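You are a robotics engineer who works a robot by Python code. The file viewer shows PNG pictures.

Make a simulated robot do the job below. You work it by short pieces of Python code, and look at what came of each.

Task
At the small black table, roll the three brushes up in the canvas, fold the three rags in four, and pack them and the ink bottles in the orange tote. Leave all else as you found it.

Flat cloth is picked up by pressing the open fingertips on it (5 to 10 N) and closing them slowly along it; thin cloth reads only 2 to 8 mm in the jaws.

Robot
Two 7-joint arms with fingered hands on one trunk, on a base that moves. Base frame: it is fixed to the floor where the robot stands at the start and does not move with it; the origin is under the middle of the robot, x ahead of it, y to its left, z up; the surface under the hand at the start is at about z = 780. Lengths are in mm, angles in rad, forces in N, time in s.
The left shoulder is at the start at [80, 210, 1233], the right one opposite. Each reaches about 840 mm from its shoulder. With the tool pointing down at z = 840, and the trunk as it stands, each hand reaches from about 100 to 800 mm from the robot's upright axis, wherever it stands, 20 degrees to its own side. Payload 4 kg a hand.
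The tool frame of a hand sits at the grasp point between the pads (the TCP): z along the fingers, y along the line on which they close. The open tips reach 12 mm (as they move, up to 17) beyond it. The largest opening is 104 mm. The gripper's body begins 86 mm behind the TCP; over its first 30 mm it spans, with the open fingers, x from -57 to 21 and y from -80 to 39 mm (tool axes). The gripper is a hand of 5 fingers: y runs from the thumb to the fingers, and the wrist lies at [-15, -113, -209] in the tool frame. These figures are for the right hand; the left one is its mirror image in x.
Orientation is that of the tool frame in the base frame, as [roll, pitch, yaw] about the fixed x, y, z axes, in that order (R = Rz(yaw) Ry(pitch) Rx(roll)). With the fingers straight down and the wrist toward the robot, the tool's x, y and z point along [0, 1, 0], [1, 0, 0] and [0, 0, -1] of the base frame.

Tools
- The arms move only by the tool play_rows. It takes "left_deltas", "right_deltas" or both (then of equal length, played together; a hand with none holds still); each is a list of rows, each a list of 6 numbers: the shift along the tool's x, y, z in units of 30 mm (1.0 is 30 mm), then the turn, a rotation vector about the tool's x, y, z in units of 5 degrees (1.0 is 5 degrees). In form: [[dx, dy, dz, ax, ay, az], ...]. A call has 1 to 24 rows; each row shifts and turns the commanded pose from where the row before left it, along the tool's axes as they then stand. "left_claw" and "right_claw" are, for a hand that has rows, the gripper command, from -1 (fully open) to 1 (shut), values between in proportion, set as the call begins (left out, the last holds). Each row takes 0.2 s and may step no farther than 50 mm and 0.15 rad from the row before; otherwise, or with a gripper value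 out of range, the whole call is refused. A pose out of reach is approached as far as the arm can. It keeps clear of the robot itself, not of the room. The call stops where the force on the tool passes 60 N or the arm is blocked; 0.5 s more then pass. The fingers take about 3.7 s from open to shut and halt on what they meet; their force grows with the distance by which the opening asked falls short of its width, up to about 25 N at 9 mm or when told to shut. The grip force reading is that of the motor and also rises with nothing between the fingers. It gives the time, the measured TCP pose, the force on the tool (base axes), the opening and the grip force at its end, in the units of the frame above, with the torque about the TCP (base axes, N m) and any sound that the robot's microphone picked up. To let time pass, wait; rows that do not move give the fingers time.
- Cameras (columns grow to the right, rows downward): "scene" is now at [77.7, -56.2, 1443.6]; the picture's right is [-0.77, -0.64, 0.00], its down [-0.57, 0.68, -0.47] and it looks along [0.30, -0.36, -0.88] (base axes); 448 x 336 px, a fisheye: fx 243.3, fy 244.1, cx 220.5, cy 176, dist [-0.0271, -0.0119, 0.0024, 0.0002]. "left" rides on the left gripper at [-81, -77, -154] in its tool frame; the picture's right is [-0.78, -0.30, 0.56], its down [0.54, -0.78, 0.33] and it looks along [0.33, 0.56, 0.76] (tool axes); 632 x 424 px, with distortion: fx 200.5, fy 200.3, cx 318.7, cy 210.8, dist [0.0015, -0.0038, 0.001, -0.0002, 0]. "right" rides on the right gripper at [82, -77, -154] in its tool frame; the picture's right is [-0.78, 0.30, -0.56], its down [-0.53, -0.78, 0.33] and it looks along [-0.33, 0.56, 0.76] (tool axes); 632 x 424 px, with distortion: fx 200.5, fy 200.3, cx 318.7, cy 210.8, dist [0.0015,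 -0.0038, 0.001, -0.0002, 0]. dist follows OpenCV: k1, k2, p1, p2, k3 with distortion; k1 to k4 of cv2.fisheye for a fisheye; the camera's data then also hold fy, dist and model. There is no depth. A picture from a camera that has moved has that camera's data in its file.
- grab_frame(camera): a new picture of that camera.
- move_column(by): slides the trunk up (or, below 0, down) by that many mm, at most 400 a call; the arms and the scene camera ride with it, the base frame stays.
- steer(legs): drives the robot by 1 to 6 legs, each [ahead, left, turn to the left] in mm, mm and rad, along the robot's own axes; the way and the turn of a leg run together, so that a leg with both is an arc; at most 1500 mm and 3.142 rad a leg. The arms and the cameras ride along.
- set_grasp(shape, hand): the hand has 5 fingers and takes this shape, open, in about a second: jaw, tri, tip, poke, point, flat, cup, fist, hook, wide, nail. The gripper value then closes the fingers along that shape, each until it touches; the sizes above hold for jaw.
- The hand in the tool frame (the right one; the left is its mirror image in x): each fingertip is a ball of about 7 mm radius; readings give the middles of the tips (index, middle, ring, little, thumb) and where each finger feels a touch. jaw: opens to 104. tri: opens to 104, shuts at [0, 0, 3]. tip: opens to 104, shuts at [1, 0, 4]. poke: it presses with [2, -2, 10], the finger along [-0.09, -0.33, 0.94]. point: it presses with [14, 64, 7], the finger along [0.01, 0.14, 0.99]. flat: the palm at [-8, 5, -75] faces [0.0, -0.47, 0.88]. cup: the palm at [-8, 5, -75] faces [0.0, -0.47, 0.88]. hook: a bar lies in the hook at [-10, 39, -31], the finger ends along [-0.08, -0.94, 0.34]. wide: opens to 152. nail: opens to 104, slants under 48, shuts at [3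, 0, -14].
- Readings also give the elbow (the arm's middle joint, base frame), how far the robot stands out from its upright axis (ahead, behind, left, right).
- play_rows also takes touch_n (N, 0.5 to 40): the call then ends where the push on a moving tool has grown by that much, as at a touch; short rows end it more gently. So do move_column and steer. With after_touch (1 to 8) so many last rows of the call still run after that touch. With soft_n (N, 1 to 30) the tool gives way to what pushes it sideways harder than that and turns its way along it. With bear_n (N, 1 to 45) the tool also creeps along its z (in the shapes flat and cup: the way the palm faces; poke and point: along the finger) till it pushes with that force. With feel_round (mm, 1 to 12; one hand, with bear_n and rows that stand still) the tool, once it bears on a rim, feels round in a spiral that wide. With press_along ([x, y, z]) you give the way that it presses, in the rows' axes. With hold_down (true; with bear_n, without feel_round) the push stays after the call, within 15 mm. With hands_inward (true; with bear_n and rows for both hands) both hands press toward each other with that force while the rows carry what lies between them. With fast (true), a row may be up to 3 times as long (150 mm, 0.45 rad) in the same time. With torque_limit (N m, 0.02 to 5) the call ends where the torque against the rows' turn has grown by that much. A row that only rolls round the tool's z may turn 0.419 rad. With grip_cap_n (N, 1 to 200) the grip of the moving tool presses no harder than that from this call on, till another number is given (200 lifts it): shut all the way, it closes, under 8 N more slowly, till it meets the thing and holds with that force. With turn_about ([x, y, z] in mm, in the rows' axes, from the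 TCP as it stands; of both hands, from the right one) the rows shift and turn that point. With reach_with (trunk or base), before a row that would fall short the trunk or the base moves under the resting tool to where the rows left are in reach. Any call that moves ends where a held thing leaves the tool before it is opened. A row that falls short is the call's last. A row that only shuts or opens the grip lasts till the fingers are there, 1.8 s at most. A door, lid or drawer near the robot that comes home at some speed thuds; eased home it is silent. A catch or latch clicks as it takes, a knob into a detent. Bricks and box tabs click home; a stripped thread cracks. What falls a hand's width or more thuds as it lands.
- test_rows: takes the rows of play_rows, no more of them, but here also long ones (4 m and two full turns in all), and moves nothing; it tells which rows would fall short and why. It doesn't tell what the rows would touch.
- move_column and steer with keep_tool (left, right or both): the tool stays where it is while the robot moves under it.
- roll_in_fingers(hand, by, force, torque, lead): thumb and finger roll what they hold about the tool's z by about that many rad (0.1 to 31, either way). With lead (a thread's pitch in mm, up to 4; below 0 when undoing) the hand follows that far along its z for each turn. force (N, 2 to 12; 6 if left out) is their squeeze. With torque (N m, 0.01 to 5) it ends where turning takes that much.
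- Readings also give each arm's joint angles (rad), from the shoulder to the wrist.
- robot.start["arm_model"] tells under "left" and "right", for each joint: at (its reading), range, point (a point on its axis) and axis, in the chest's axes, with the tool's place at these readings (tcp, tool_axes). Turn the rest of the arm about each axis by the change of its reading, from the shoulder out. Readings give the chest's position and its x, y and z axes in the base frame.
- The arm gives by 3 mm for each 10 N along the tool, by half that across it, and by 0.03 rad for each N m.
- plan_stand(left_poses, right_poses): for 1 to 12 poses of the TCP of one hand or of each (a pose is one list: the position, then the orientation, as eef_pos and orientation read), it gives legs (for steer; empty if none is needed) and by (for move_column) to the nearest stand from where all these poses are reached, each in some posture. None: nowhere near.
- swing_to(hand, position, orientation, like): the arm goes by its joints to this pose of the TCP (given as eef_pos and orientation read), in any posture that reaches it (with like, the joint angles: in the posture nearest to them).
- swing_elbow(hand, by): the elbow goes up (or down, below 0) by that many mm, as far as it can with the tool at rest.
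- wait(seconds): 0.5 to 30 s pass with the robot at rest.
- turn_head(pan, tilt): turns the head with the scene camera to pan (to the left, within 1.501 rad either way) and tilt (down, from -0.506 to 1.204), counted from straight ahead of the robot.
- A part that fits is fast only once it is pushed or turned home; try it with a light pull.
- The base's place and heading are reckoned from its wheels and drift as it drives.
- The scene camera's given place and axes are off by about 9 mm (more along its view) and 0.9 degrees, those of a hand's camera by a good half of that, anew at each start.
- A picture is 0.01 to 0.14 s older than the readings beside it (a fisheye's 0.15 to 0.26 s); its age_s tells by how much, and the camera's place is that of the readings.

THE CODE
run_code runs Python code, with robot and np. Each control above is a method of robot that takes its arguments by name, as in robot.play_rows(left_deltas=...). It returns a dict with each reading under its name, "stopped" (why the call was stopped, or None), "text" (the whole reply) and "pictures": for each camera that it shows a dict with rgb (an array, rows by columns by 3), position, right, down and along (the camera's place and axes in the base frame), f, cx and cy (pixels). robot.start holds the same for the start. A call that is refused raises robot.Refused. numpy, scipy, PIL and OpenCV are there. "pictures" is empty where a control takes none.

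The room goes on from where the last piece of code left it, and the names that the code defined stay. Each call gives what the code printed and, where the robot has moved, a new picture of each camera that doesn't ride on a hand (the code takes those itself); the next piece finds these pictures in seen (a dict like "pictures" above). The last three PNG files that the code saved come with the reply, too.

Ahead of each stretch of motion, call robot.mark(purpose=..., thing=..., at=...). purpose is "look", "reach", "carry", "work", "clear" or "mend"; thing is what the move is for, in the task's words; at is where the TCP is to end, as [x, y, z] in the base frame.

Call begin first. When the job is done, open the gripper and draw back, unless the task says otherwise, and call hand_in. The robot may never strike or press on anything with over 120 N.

Request:
begin()

```text
The code runs in /workdir/runs/start0.
time_s: 0.0
left_eef_pos: [422.6, -70.0, 971.4]
left_orientation: [-3.14, 0.0, 1.571]
left_wrist_force: [0.0, 0.0, 0.0]
left_moment: [0.0, 0.0, 0.0]
left_finger_gap: 103.7
left_finger_force: 0.0
left_shape: jaw
left_fingertips: [[-6.7, 58.4, 2.1], [11.1, 59.1, 4.3], [27.4, 59.9, 0.8], [42.4, 57.4, -19.2], [-0.2, -59.5, 2.1]]
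left_joint angles: [-1.199, 0.586, 0.443, 1.759, -0.674, -1.712, 0.459]
left_elbow: [127.0, 66.0, 973.0]
right_eef_pos: [345.5, -411.3, 976.2]
right_orientation: [-3.14, -0.002, 1.573]
right_wrist_force: [0.0, 0.0, 0.0]
right_moment: [0.0, 0.0, 0.0]
right_finger_gap: 103.7
right_finger_force: 0.1
right_shape: jaw
right_fingertips: [[6.0, 57.3, 3.0], [-10.1, 58.6, 3.9], [-28.0, 59.4, -0.4], [-42.8, 56.4, -18.9], [-0.5, -58.9, 2.0]]
right_joint angles: [1.62, 0.463, -0.771, 2.091, 0.798, -1.796, -0.384]
right_elbow: [60.0, -330.0, 958.0]
trunk travel left (down, up): [-608.0, 232.0]
robot x, y, heading: [-3.5, -0.4, 0.002]
stands out: [500.0, 270.0, 300.0, 470.0]
chest position: [1.9, -1.8, 1232.5]
chest axes: [[1.0, 0.0, -0.0015], [0.0, 1.0, 0.0015], [0.0015, -0.0015, 1.0]]
head pan, tilt: [-0.871, 1.079]
at 0 s; pictures: scene
```

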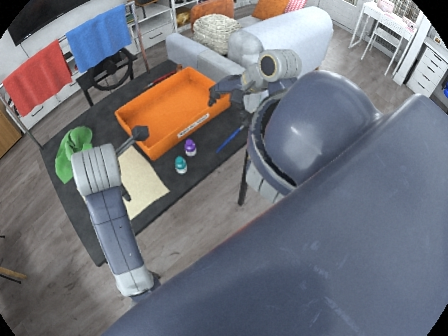

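```python
import numpy as np, cv2
from PIL import Image
print(robot.start.keys())
print(robot.start['text'])
def save(p,name,s=2):
    im=Image.fromarray(p['rgb']); im=im.resize((im.width*s,im.height*s),Image.LANCZOS); im.save(name)
P={}
for c in ['scene','left','right']:
    r=robot.grab_frame(camera=c)
    P[c]=r['pictures'][c]
    print(c,{k:v for k,v in P[c].items() if k!='rgb'})
    save(P[c],c+'.png',3 if c=='scene' else 2)
print(robot.start['arm_model'])
```

```text
dict_keys(['stopped', 'text', 'time_s', 'left_eef_pos', 'left_orientation', 'left_wrist_force', 'left_moment', 'left_finger_gap', 'left_finger_force', 'left_shape', 'left_fingertips', 'left_joint angles', 'left_elbow', 'right_eef_pos', 'right_orientation', 'right_wrist_force', 'right_moment', 'right_finger_gap', 'right_finger_force', 'right_shape', 'right_fingertips', 'right_joint angles', 'right_elbow', 'trunk travel left (down, up)', 'robot x, y, heading', 'stands out', 'chest position', 'chest axes', 'head pan, tilt', 'pictures', 'arm_model'])
time_s: 0.0
left_eef_pos: [422.6, -70.0, 971.4]
left_orientation: [-3.14, 0.0, 1.571]
left_wrist_force: [0.0, 0.0, 0.0]
left_moment: [0.0, 0.0, 0.0]
left_finger_gap: 103.7
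left_finger_force: 0.0
left_shape: jaw
left_fingertips: [[-6.7, 58.4, 2.1], [11.1, 59.1, 4.3], [27.4, 59.9, 0.8], [42.4, 57.4, -19.2], [-0.2, -59.5, 2.1]]
left_joint angles: [-1.199, 0.586, 0.443, 1.759, -0.674, -1.712, 0.459]
left_elbow: [127.0, 66.0, 973.0]
right_eef_pos: [345.5, -411.3, 976.2]
right_orientation: [-3.14, -0.002, 1.573]
right_wrist_force: [0.0, 0.0, 0.0]
right_moment: [0.0, 0.0, 0.0]
right_finger_gap: 103.7
right_finger_force: 0.1
right_shape: jaw
right_fingertips: [[6.0, 57.3, 3.0], [-10.1, 58.6, 3.9], [-28.0, 59.4, -0.4], [-42.8, 56.4, -18.9], [-0.5, -58.9, 2.0]]
right_joint angles: [1.62, 0.463, -0.771, 2.091, 0.798, -1.796, -0.384]
right_elbow: [60.0, -330.0, 958.0]
trunk travel left (down, up): [-608.0, 232.0]
robot x, y, heading: [-3.5, -0.4, 0.002]
stands out: [500.0, 270.0, 300.0, 470.0]
chest position: [1.9, -1.8, 1232.5]
chest axes: [[1.0, 0.0, -0.0015], [0.0, 1.0, 0.0015], [0.0015, -0.0015, 1.0]]
head pan, tilt: [-0.871, 1.079]
scene {'position': array([  77.7,  -56.2, 1443.6]), 'right': array([-7.654e-01, -6.435e-01,  2.000e-04]), 'down': array([-0.5678,  0.6752, -0.4708]), 'along': array([ 0.3029, -0.3605, -0.8822]), 'f': 243.3, 'cx': 220.5, 'cy': 176.0, 'fy': 244.1, 'dist': array([-0.0271, -0.0119,  0.0024,  0.0002]), 'model': 'fisheye', 'age_s': 0.165}
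left {'position': array([ 345.3, -151.6, 1126.3]), 'right': array([-0.2986, -0.7754, -0.5564]), 'down': array([-0.7768,  0.5362, -0.3303]), 'along': array([ 0.5545,  0.3336, -0.7625]), 'f': 200.5, 'cx': 318.7, 'cy': 210.8, 'fy': 200.3, 'dist': array([ 0.0015, -0.0038,  0.001 , -0.0002,  0.    ]), 'model': 'radial', 'age_s': 0.042}
right {'position': array([ 267.8, -329.7, 1130.1]), 'right': array([ 0.2976, -0.7769,  0.5548]), 'down': array([-0.7777, -0.5344, -0.3311]), 'along': array([ 0.5537, -0.3329, -0.7633]), 'f': 200.5, 'cx': 318.7, 'cy': 210.8, 'fy': 200.3, 'dist': array([ 0.0015, -0.0038,  0.001 , -0.0002,  0.    ]), 'model': 'radial', 'age_s': 0.036}
{'left': {'at': [-1.19817, 0.58713, 0.44314, 1.75842, -0.67335, -1.71217, 0.4592], 'range': [[-1.8675, 1.8675], [-1.15192, 2.16421], [-2.56563, 2.56563], [0.03491, 2.56563], [-2.86234, 2.86234], [-2.00713, 2.00713], [-3.00197, 3.00197]], 'point': [[78.0, 211.9, 69.9], [78.1, 211.8, -0.1], [96.4, 165.3, -74.9], [125.6, 67.5, -259.6], [178.8, 37.7, -182.8], [305.9, -51.6, -50.5], [348.1, -51.7, -106.4]], 'axis': [[-0.0015, 0.0015, 1.0], [-0.9314, -0.364, -0.0009], [-0.2029, 0.5172, 0.8314], [-0.7119, -0.6609, 0.2374], [-0.6226, 0.4377, -0.6487], [-0.354, -0.8968, -0.2653], [-0.6031, 0.0021, 0.7977]], 'slides': [False, False, False, False, False, False, False], 'tcp': [419.7, -67.1, -259.5], 'tool_axes': [[0.0006, 1.0, -0.0022], [1.0, -0.0006, 0.0016], [0.0016, -0.0022, -1.0]]}, 'right': {'at': [1.61932, 0.46269, -0.77196, 2.09003, 0.79814, -1.79525, -0.3831], 'range': [[-1.8675, 1.8675], [-1.15192, 2.16421], [-2.56563, 2.56563], [0.03491, 2.56563], [-2.86234, 2.86234], [-2.00713, 2.00713], [-3.00197, 3.00197]], 'point': [[78.0, -208.1, 70.5], [78.1, -208.2, 0.5], [76.3, -248.4, -80.0], [58.7, -328.9, -274.2], [108.9, -349.3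, -192.4], [228.7, -423.3, -44.9], [271.0, -423.3, -100.7]], 'axis': [[0.0015, -0.0015, -1.0], [-0.9988, 0.0485, -0.0016], [-0.0203, -0.4472, -0.8942], [-0.7464, -0.5882, 0.3111], [0.5875, -0.3631, 0.7232], [-0.2974, -0.928, -0.2243], [0.6029, -0.0003, -0.7978]], 'slides': [False, False, False, False, False, False, False], 'tcp': [342.5, -408.5, -254.0], 'tool_axes': [[-0.001, 1.0, -0.0012], [1.0, 0.001, 0.0013], [0.0013, -0.0012, -1.0]]}}
at 0 s; pictures: scene.png, left.png, right.png
```

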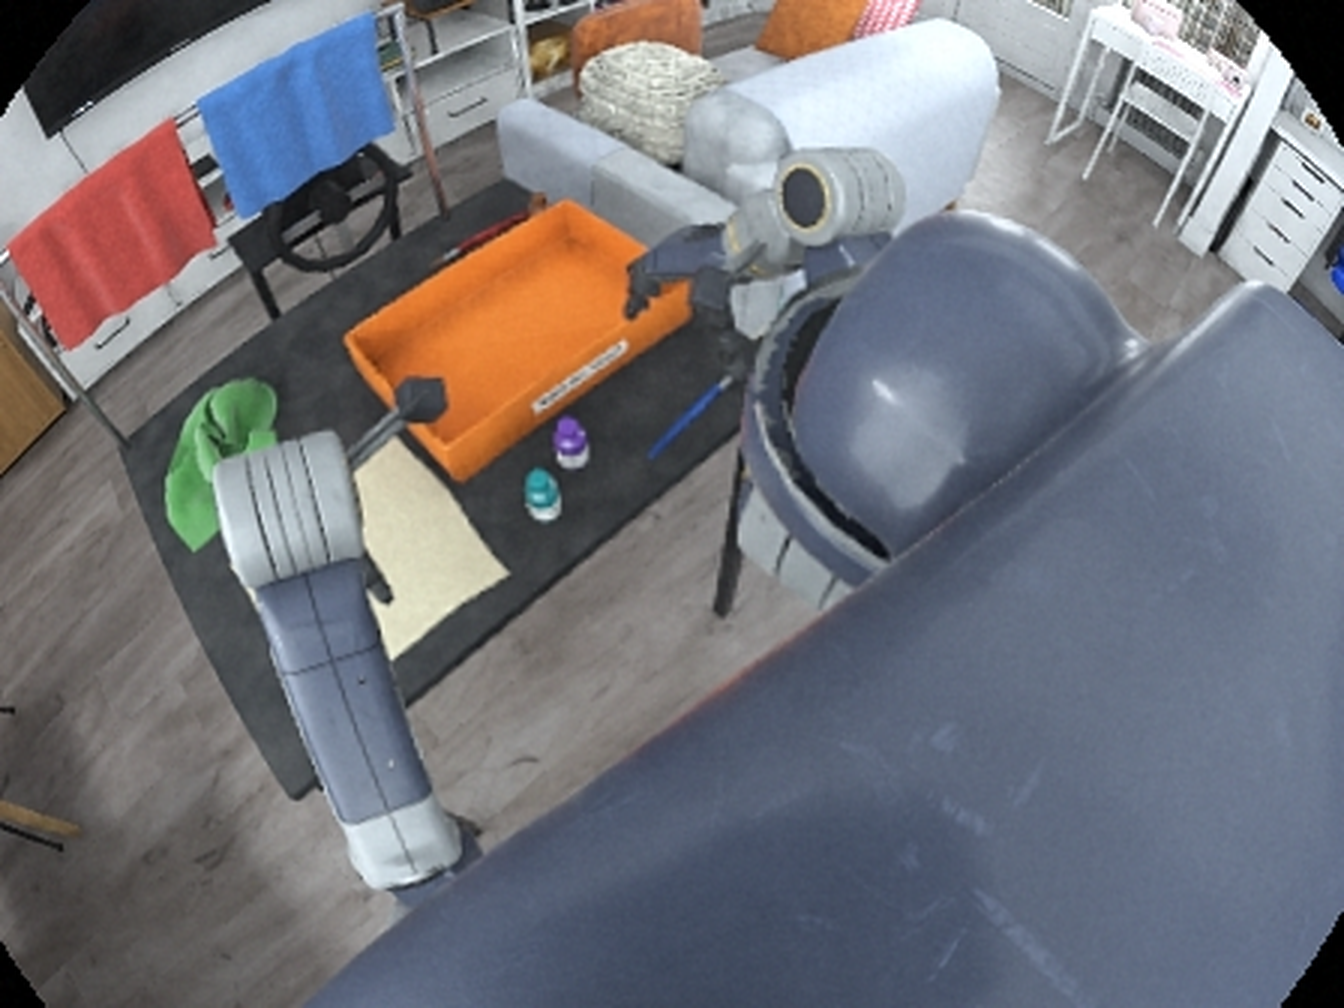

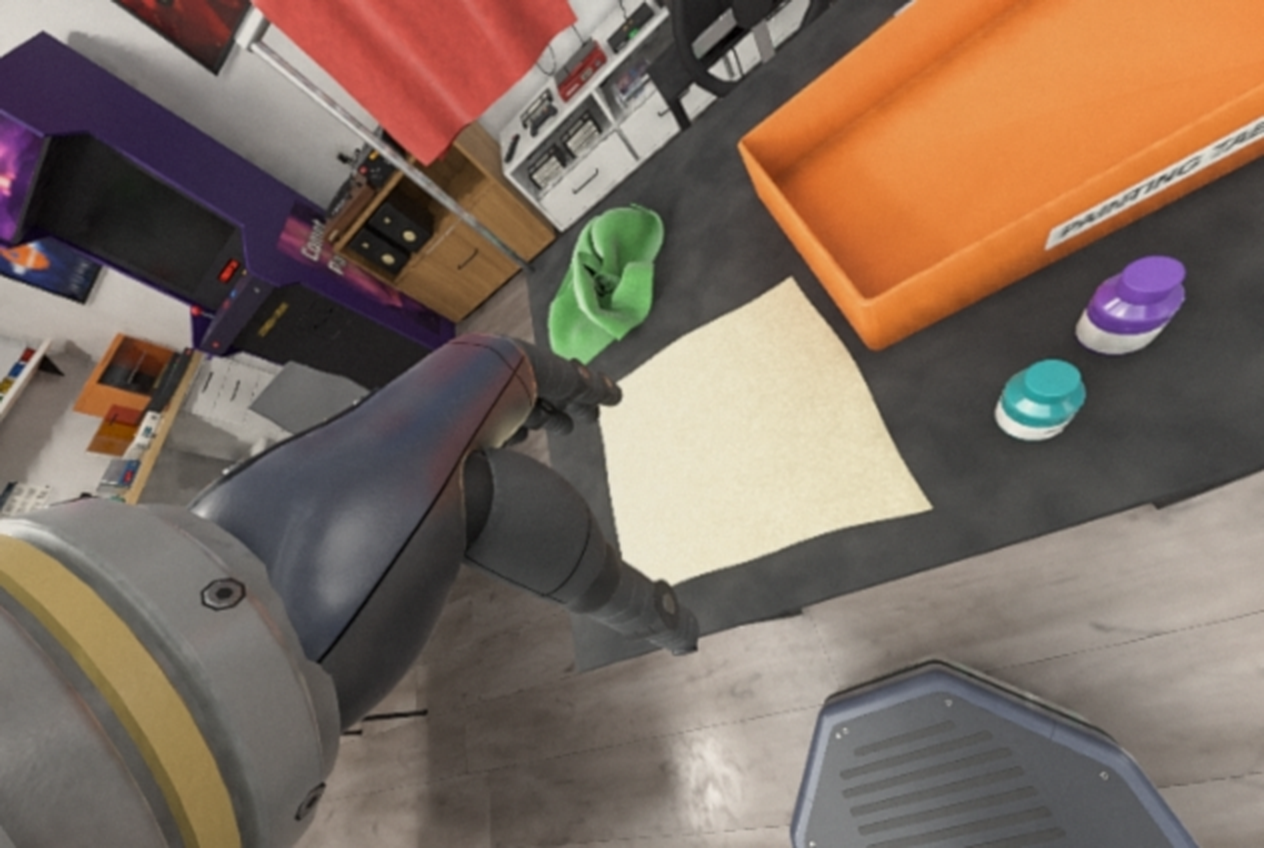

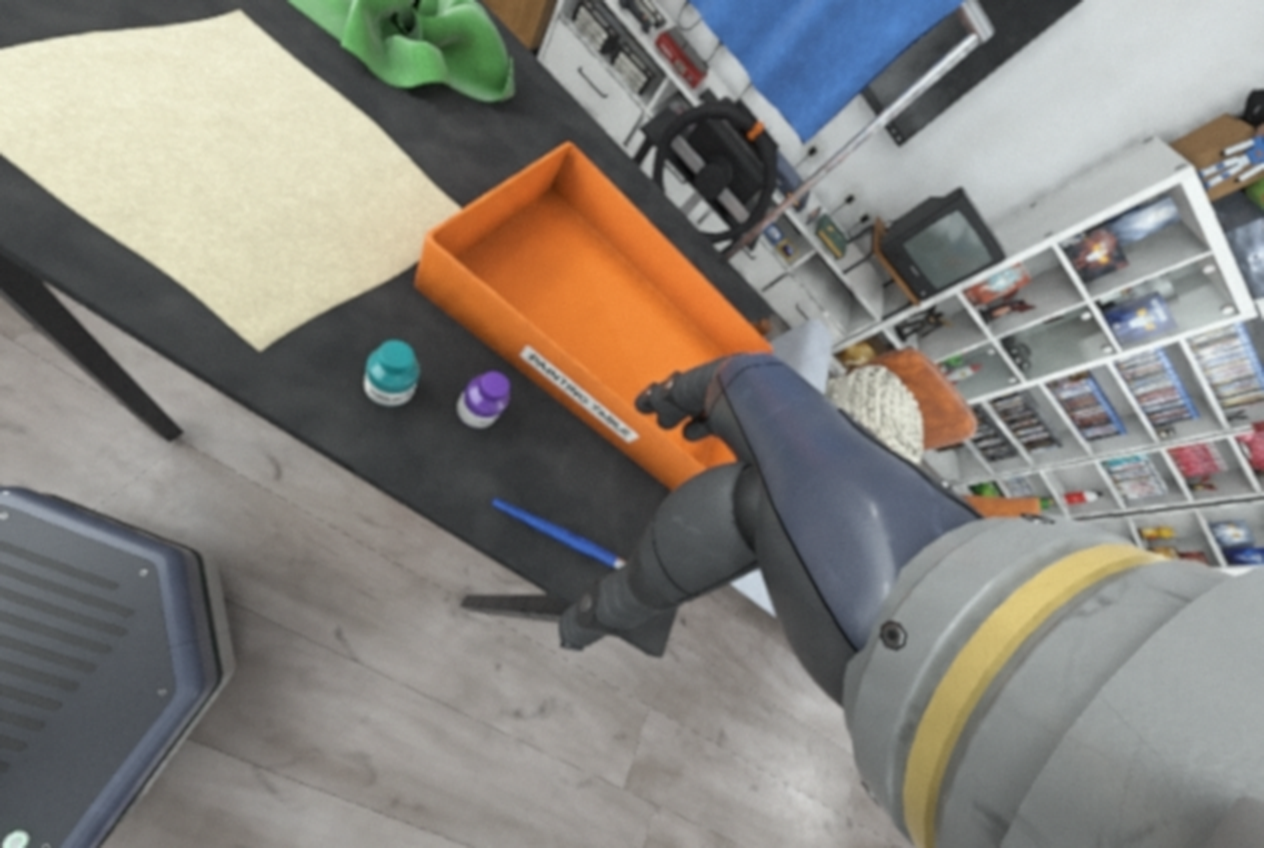

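```python
from scipy.spatial.transform import Rotation as Rot
def proj(p,X):
    X=np.atleast_2d(np.array(X,float))-np.array(p['position'])
    x=X@np.array(p['right']); y=X@np.array(p['down']); z=X@np.array(p['along'])
    d=np.array(p['dist'])
    if p['model']=='fisheye':
        r=np.hypot(x,y); th=np.arctan2(r,z)
        td=th*(1+d[0]*th**2+d[1]*th**4+d[2]*th**6+d[3]*th**8)
        s=td/np.maximum(r,1e-9)
        u=p['f']*x*s+p['cx']; v=p['fy']*y*s+p['cy']
        u[th>1.7]=-1e4
    else:
        zz=np.where(z>1,z,np.nan)
        a=x/zz;b=y/zz;r2=a*a+b*b
        k=1+d[0]*r2+d[1]*r2**2+d[4]*r2**3
        u=p['f']*(a*k+2*d[2]*a*b+d[3]*(r2+2*a*a))+p['cx']
        v=p['fy']*(b*k+d[2]*(r2+2*b*b)+2*d[3]*a*b)+p['cy']
        bad=~(r2<5); u[bad]=-1e4; v[bad]=-1e4
    return np.stack([u,v],1)
def ray(p,uv):
    uv=np.array(uv,float).reshape(-1,1,2)
    K=np.array([[p['f'],0,p['cx']],[0,p['fy'],p['cy']],[0,0,1]])
    if p['model']=='fisheye':
        d=np.array(p['dist'])
        a=(uv[:,0,0]-p['cx'])/p['f'];b=(uv[:,0,1]-p['cy'])/p['fy']
        td=np.hypot(a,b); th=td.copy()
        for _ in range(30):
            th=td/(1+d[0]*th**2+d[1]*th**4+d[2]*th**6+d[3]*th**8)
        s=np.sin(th)/np.maximum(td,1e-9)
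        D=np.stack([a*s,b*s,np.cos(th)],1)
    else:
        n=cv2.undistortPoints(uv,K,np.array(p['dist']))[:,0]
        D=np.c_[n,np.ones(len(n))]
    W=D@np.array([p['right'],p['down'],p['along']])
    return W/np.linalg.norm(W,axis=1,keepdims=True)
def onz(p,uv,z=780):
    W=ray(p,uv); o=np.array(p['position'])
    return np.round(o+W*((z-o[2])/W[:,2])[:,None],1)
def tri(obs):
    A=np.zeros((3,3));b=np.zeros(3);L=[]
    for p,uv in obs:
        w=ray(p,uv)[0];o=np.array(p['position']);M=np.eye(3)-np.outer(w,w);A+=M;b+=M@o;L.append((o,M))
    X=np.linalg.solve(A,b)
    return np.round(X,1),[round(float(np.linalg.norm(M@(X-o))),1) for o,M in L]
def ortho(p,name=None,z=780,xr=(100,900),yr=(-800,400),s=1.0,grid=50):
    xs=np.arange(xr[1],xr[0],-1/s); ys=np.arange(yr[1],yr[0],-1/s)
    Y,X=np.meshgrid(ys,xs)
    uv=proj(p,np.stack([X.ravel(),Y.ravel(),np.full(X.size,z)],1)).astype(np.float32)
    im=cv2.remap(p['rgb'],uv[:,0].reshape(X.shape),uv[:,1].reshape(X.shape),cv2.INTER_CUBIC)
    im=np.ascontiguousarray(im)
    if grid:
        ov=im.copy()
        for x in range(int(np.ceil(xr[0]/grid))*grid,int(xr[1])+1,grid):
            r=int(round((xr[1]-x)*s)); cv2.line(ov,(0,r),(im.shape[1],r),(0,255,255),1)
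        for y in range(int(np.ceil(yr[0]/grid))*grid,int(yr[1])+1,grid):
            c=int(round((yr[1]-y)*s)); cv2.line(ov,(c,0),(c,im.shape[0]),(0,255,255),1)
        im=cv2.addWeighted(im,0.75,ov,0.25,0)
        for x in range(int(np.ceil(xr[0]/grid))*grid,int(xr[1])+1,grid):
            r=int(round((xr[1]-x)*s)); cv2.putText(im,str(x),(2,r-2),0,0.4,(255,255,0),1)
        for y in range(int(np.ceil(yr[0]/grid))*grid,int(yr[1])+1,grid):
            c=int(round((yr[1]-y)*s)); cv2.putText(im,str(y),(c+2,12),0,0.4,(255,255,0),1)
    if name: Image.fromarray(im).save(name)
    return im
def crop(p,box,name,s=6):
    im=Image.fromarray(p['rgb']).crop(box); im=im.resize((im.width*s,im.height*s),Image.BICUBIC); im.save(name)
for c in P: ortho(P[c],'o_'+c+'.png')
print(tri([(P['left'],[930/2,509/2]),(P['right'],[260/2,350/2]),(P['scene'],[510/3,574/3])]))
print(tri([(P['left'],[792/2,277/2]),(P['scene'],[398/3,438/3])]))
print('tote rim',tri([(P['left'],[742/2,143/2]),(P['right'],[570/2,143/2]),(P['scene'],[346/3,337/3])]))
print('tote rim',tri([(P['left'],[868/2,303/2]),(P['right'],[429/2,236/2]),(P['scene'],[446/3,446/3])]))
print('teal',tri([(P['left'],[1053/2,379/2]),(P['right'],[396/2,353/2]),(P['scene'],[539/3,478/3])]))
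print('purple',tri([(P['left'],[1154/2,274/2]),(P['right'],[494/2,384/2]),(P['scene'],[567/3,425/3])]))
```

```text
(array([ 390.3, -186.5,  775.7]), [3.2, 3.0, 2.6])
(array([ 504.1, -186. ,  928.6]), [5.8, 5.8])
tote rim (array([ 744.2, -251.4,  850.6]), [9.1, 4.9, 4.5])
tote rim (array([ 514.3, -229. ,  845.6]), [4.9, 4.6, 2.0])
teal (array([ 413.8, -267.4,  838.9]), [3.6, 3.7, 0.8])
purple (array([ 436.1, -332.5,  839.8]), [5.2, 5.3, 0.6])
at 0 s; pictures: o_scene.png, o_left.png, o_right.png
```

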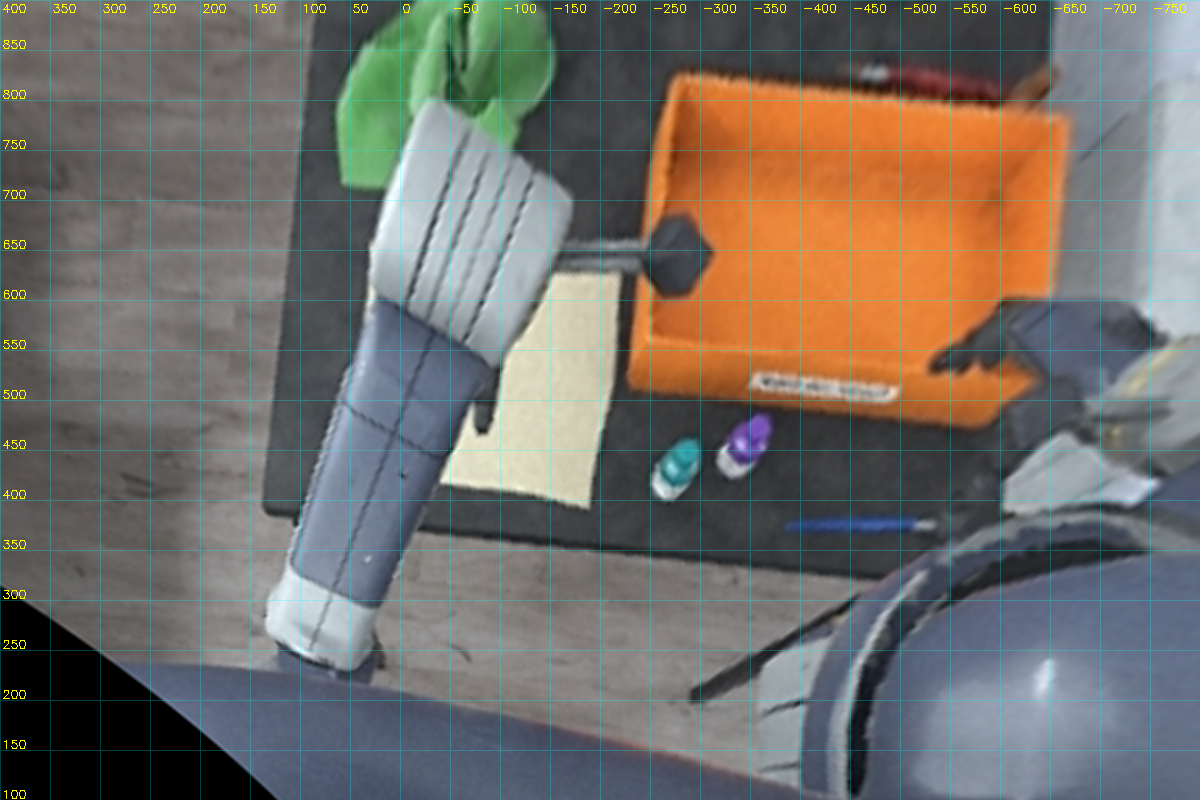

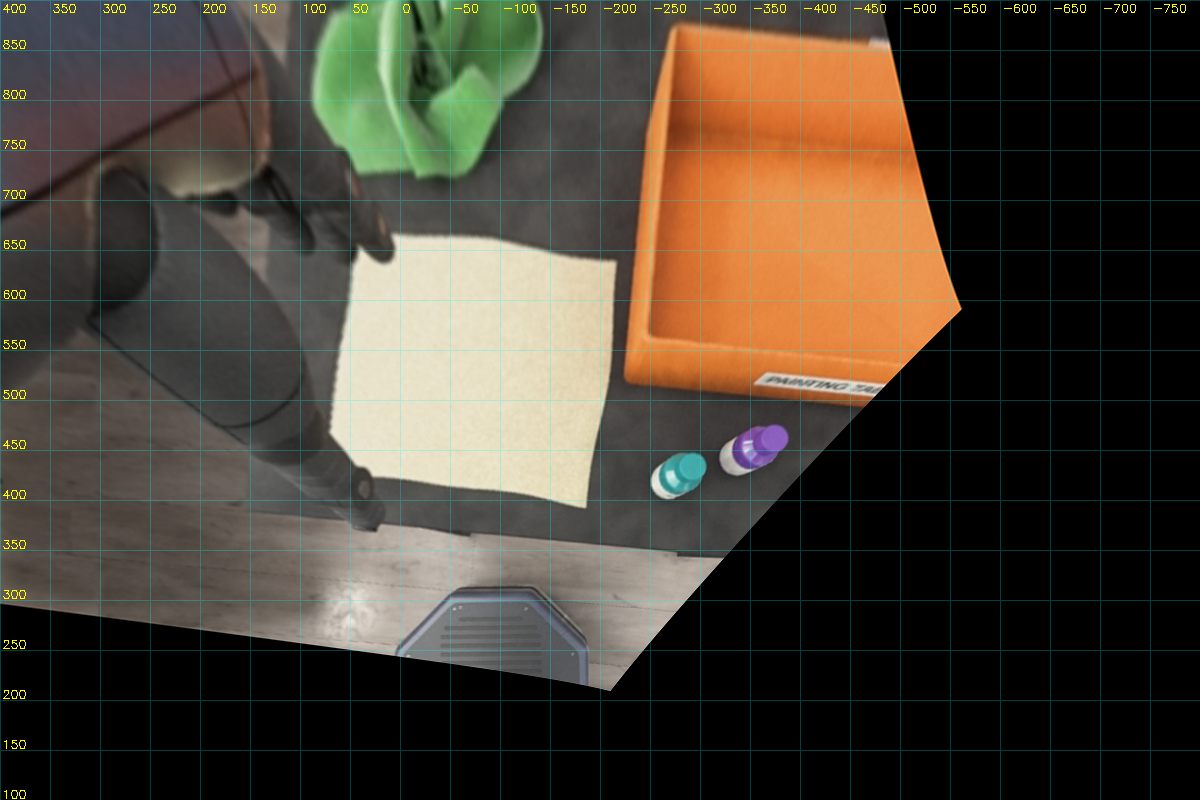

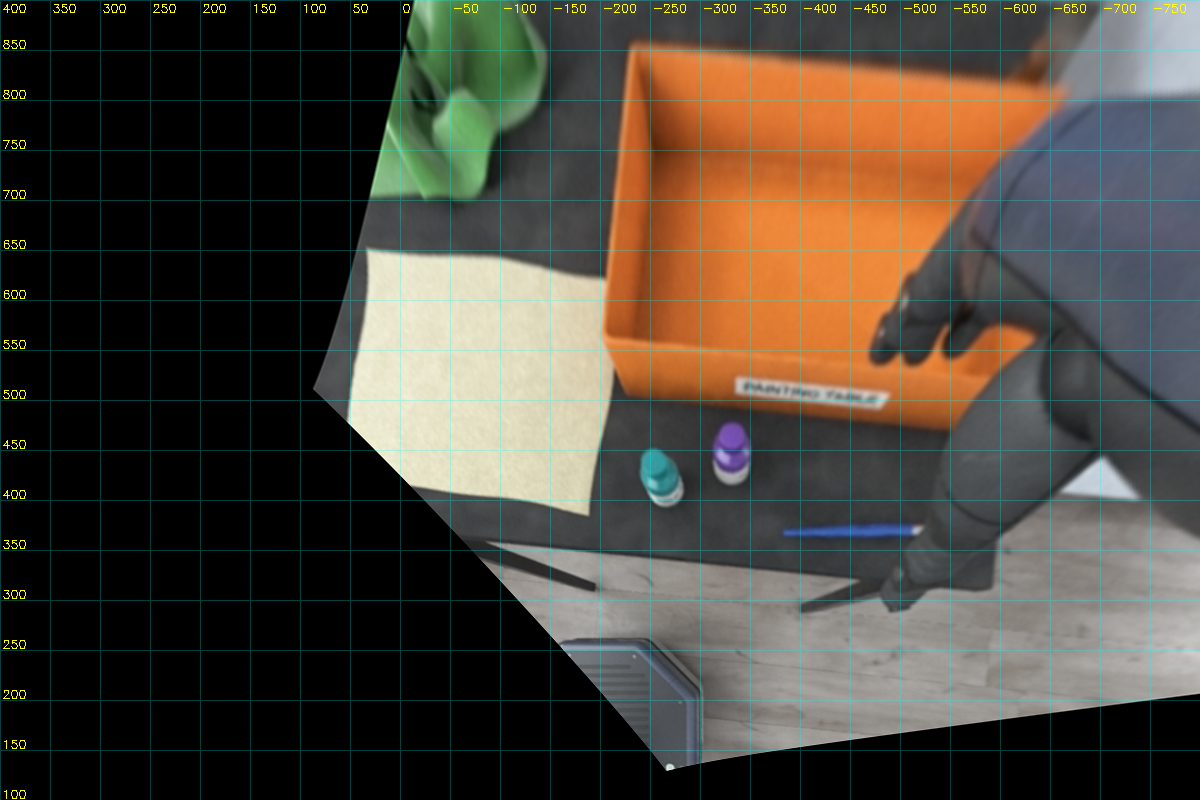

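```python
robot.mark(purpose='look',thing='the small black table',at=[650,-230,780])
r=robot.turn_head(pan=-0.3,tilt=0.75)
print(r['text'])
S1=robot.grab_frame(camera='scene')['pictures']['scene']
save(S1,'scene.png',3)
ortho(S1,'o_scene.png',xr=(250,1100),yr=(-800,300))
crop(P['scene'],(130,50,210,100),'c.png',12)
```

```text
time_s: 1.4
left_eef_pos: [422.6, -69.8, 971.3]
left_orientation: [-3.14, -0.002, 1.571]
left_wrist_force: [-1.0, -0.3, -0.1]
left_moment: [0.02, -0.16, 0.04]
left_finger_gap: 103.7
left_finger_force: 0.1
left_shape: jaw
left_fingertips: [[-6.7, 58.4, 2.1], [11.1, 59.1, 4.3], [27.4, 59.9, 0.8], [42.4, 57.4, -19.2], [-0.2, -59.5, 2.1]]
left_joint angles: [-1.197, 0.588, 0.443, 1.758, -0.674, -1.714, 0.459]
left_elbow: [127.0, 66.0, 973.0]
right_eef_pos: [345.4, -411.3, 976.4]
right_orientation: [-3.138, -0.004, 1.573]
right_wrist_force: [0.9, -0.6, 0.0]
right_moment: [0.07, 0.1, 0.05]
right_finger_gap: 103.7
right_finger_force: 0.0
right_shape: jaw
right_fingertips: [[6.0, 57.3, 3.0], [-10.1, 58.6, 3.9], [-28.0, 59.4, -0.4], [-42.8, 56.4, -18.9], [-0.5, -58.9, 2.0]]
right_joint angles: [1.618, 0.464, -0.771, 2.089, 0.799, -1.798, -0.38]
right_elbow: [60.0, -331.0, 958.0]
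trunk travel left (down, up): [-608.0, 232.0]
robot x, y, heading: [-3.5, -0.4, 0.002]
stands out: [500.0, 270.0, 300.0, 470.0]
chest position: [1.9, -1.8, 1232.5]
chest axes: [[1.0, 0.0, -0.0015], [0.0, 1.0, 0.0015], [0.0015, -0.0015, 1.0]]
head pan, tilt: [-0.298, 0.75]
at 1 s; pictures: scene, scene.png, o_scene.png, c.png
```

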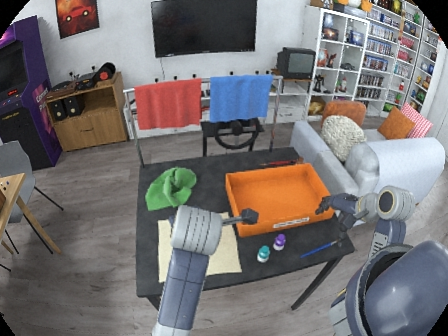

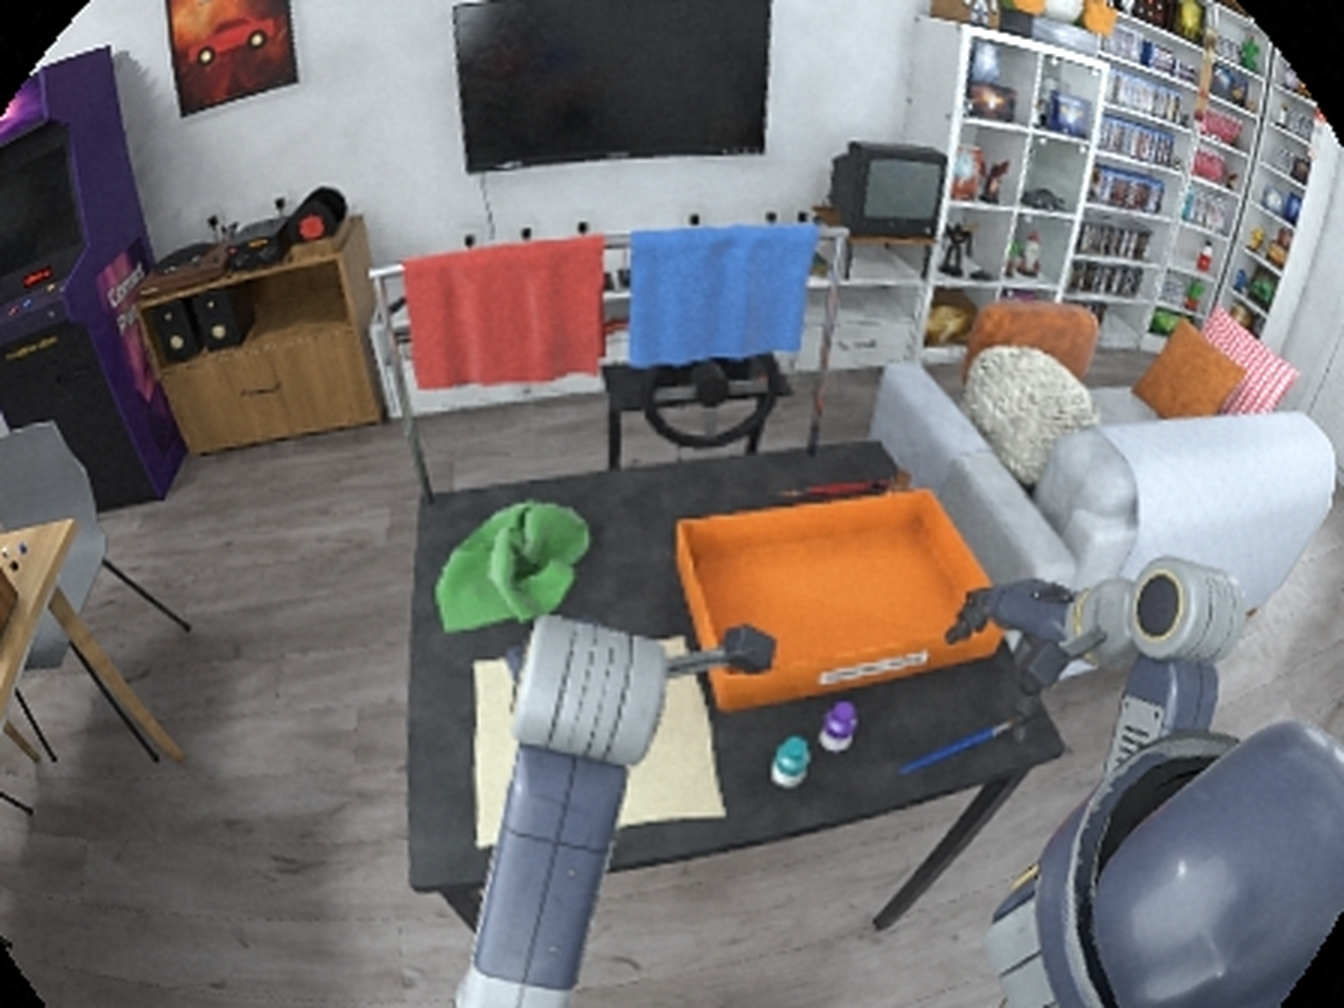

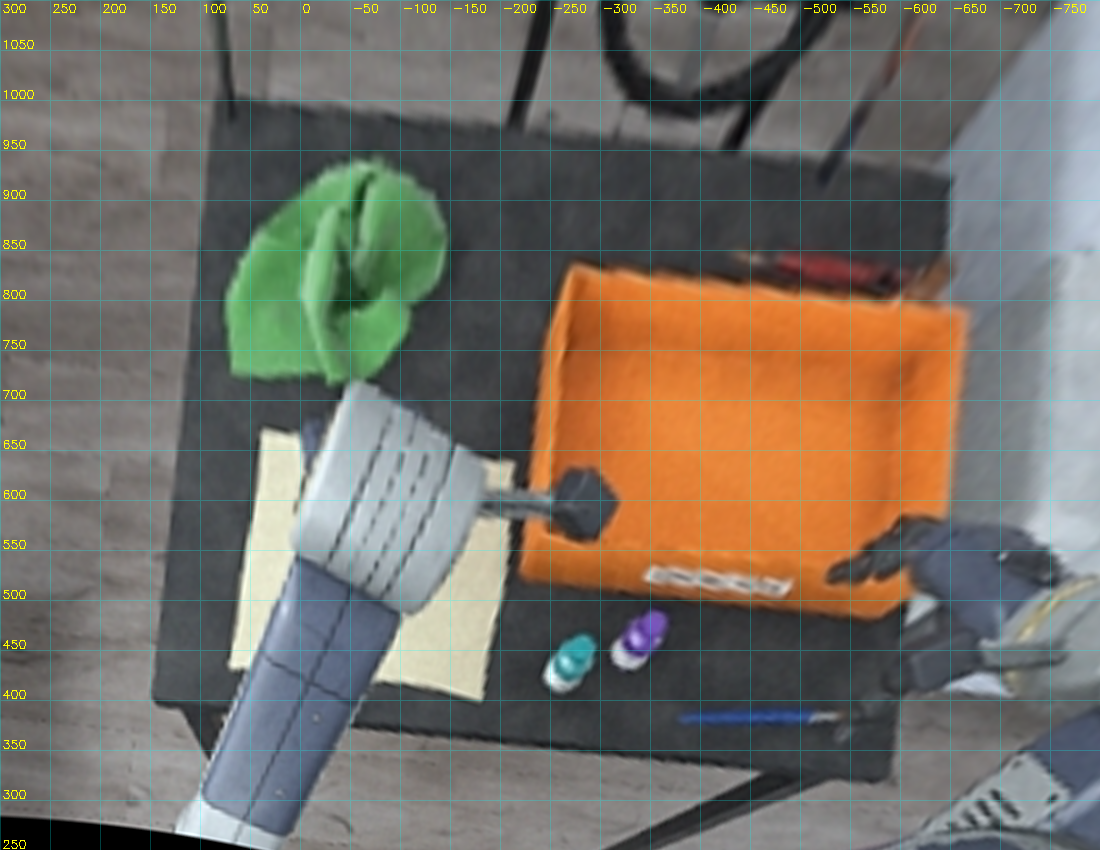

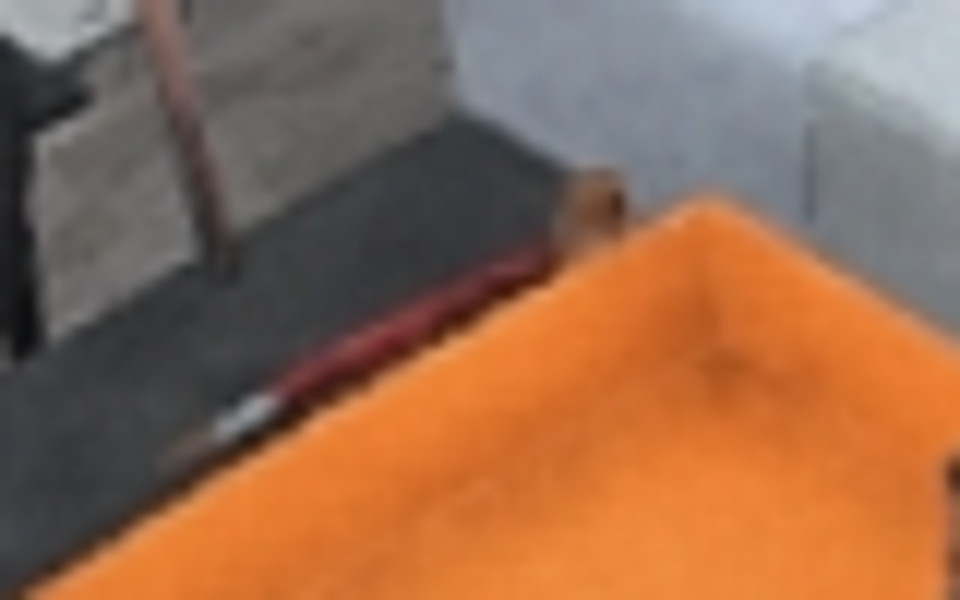

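```python
L,R,S0=P['left'],P['right'],P['scene']
# base corner (front right of the front flat)
print('base FR corner',tri([(L,[935/2,660/2]),(R,[186/2,546/2])]))
print('screws',tri([(L,[948/2,703/2]),(R,[143/2,573/2])]),tri([(L,[1104/2,775/2]),(R,[163/2,692/2])]),tri([(L,[840/2,735/2]),(R,[4/2,515/2])]))
print('leg FR foot',tri([(R,[464/2,602/2]),(S0,[721/3,612/3]),(S1,[882/3,927/3])]), onz(R,[464/2,602/2],0),onz(S1,[882/3,927/3],0))
print('leg FL foot',onz(R,[176/2,436/2],0))
print('rail L top',tri([(L,[245/2,42/2]),(S1,[378/3,274/3])]))
print('rail R top',tri([(R,[982/2,32/2]),(S1,[842/3,232/3])]))
print('post L foot',tri([(L,[530/2,268/2]),(S1,[431/3,500/3])]),onz(S1,[431/3,500/3]),onz(L,[530/2,268/2]))
print('post R foot',tri([(R,[726/2,258/2]),(S1,[812/3,455/3])]),onz(S1,[812/3,455/3]),onz(R,[726/2,258/2]))
print('red LL',tri([(L,[427/2,166/2]),(S1,[419/3,390/3])]))
print('red LR',tri([(L,[576/2,20/2]),(S1,[601/3,375/3])]))
print('blue LR',tri([(R,[803/2,143/2]),(S1,[799/3,351/3])]))
crop(S1,(115,65,295,175),'c.png',7)
crop(P['scene'],(0,0,160,130),'c2.png',7)
```

```text
base FR corner (array([256.5, -99.8, 219.1]), [3.6, 3.6])
screws (array([204.2, -83. , 223.1]), [0.2, 0.2]) (array([  90.1, -204.9,  237.2]), [0.6, 0.6]) (array([203. , 106.6, 184.2]), [5.6, 5.6])
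leg FR foot (array([ 337.7, -553.2,   50.5]), [1.3, 1.8, 1.0]) [[ 342.  -562.8    0. ]] [[ 344.9 -570.8    0. ]]
leg FL foot [[413.8 106.2   0. ]]
rail L top (array([ 933.8,   63.1, 1166.1]), [1.4, 1.4])
rail R top (array([ 926.9, -529.9, 1148.3]), [1.1, 1.1])
post L foot (array([939. ,  61.8, 816.7]), [0.2, 0.2]) [[985.2  66.8 780. ]] [[1009.    87.2  780. ]]
post R foot (array([ 921.1, -527.6,  776.4]), [2.2, 2.2]) [[ 914.9 -522.4  780. ]] [[ 917.5 -528.   780. ]]
red LL (array([ 932.4,   41.6, 1000.7]), [0.2, 0.2])
red LR (array([ 906.6, -188.8,  987.3]), [1.7, 1.7])
blue LR (array([ 927.3, -482.3,  966.6]), [0.3, 0.3])
at 1 s; pictures: c.png, c2.png
```

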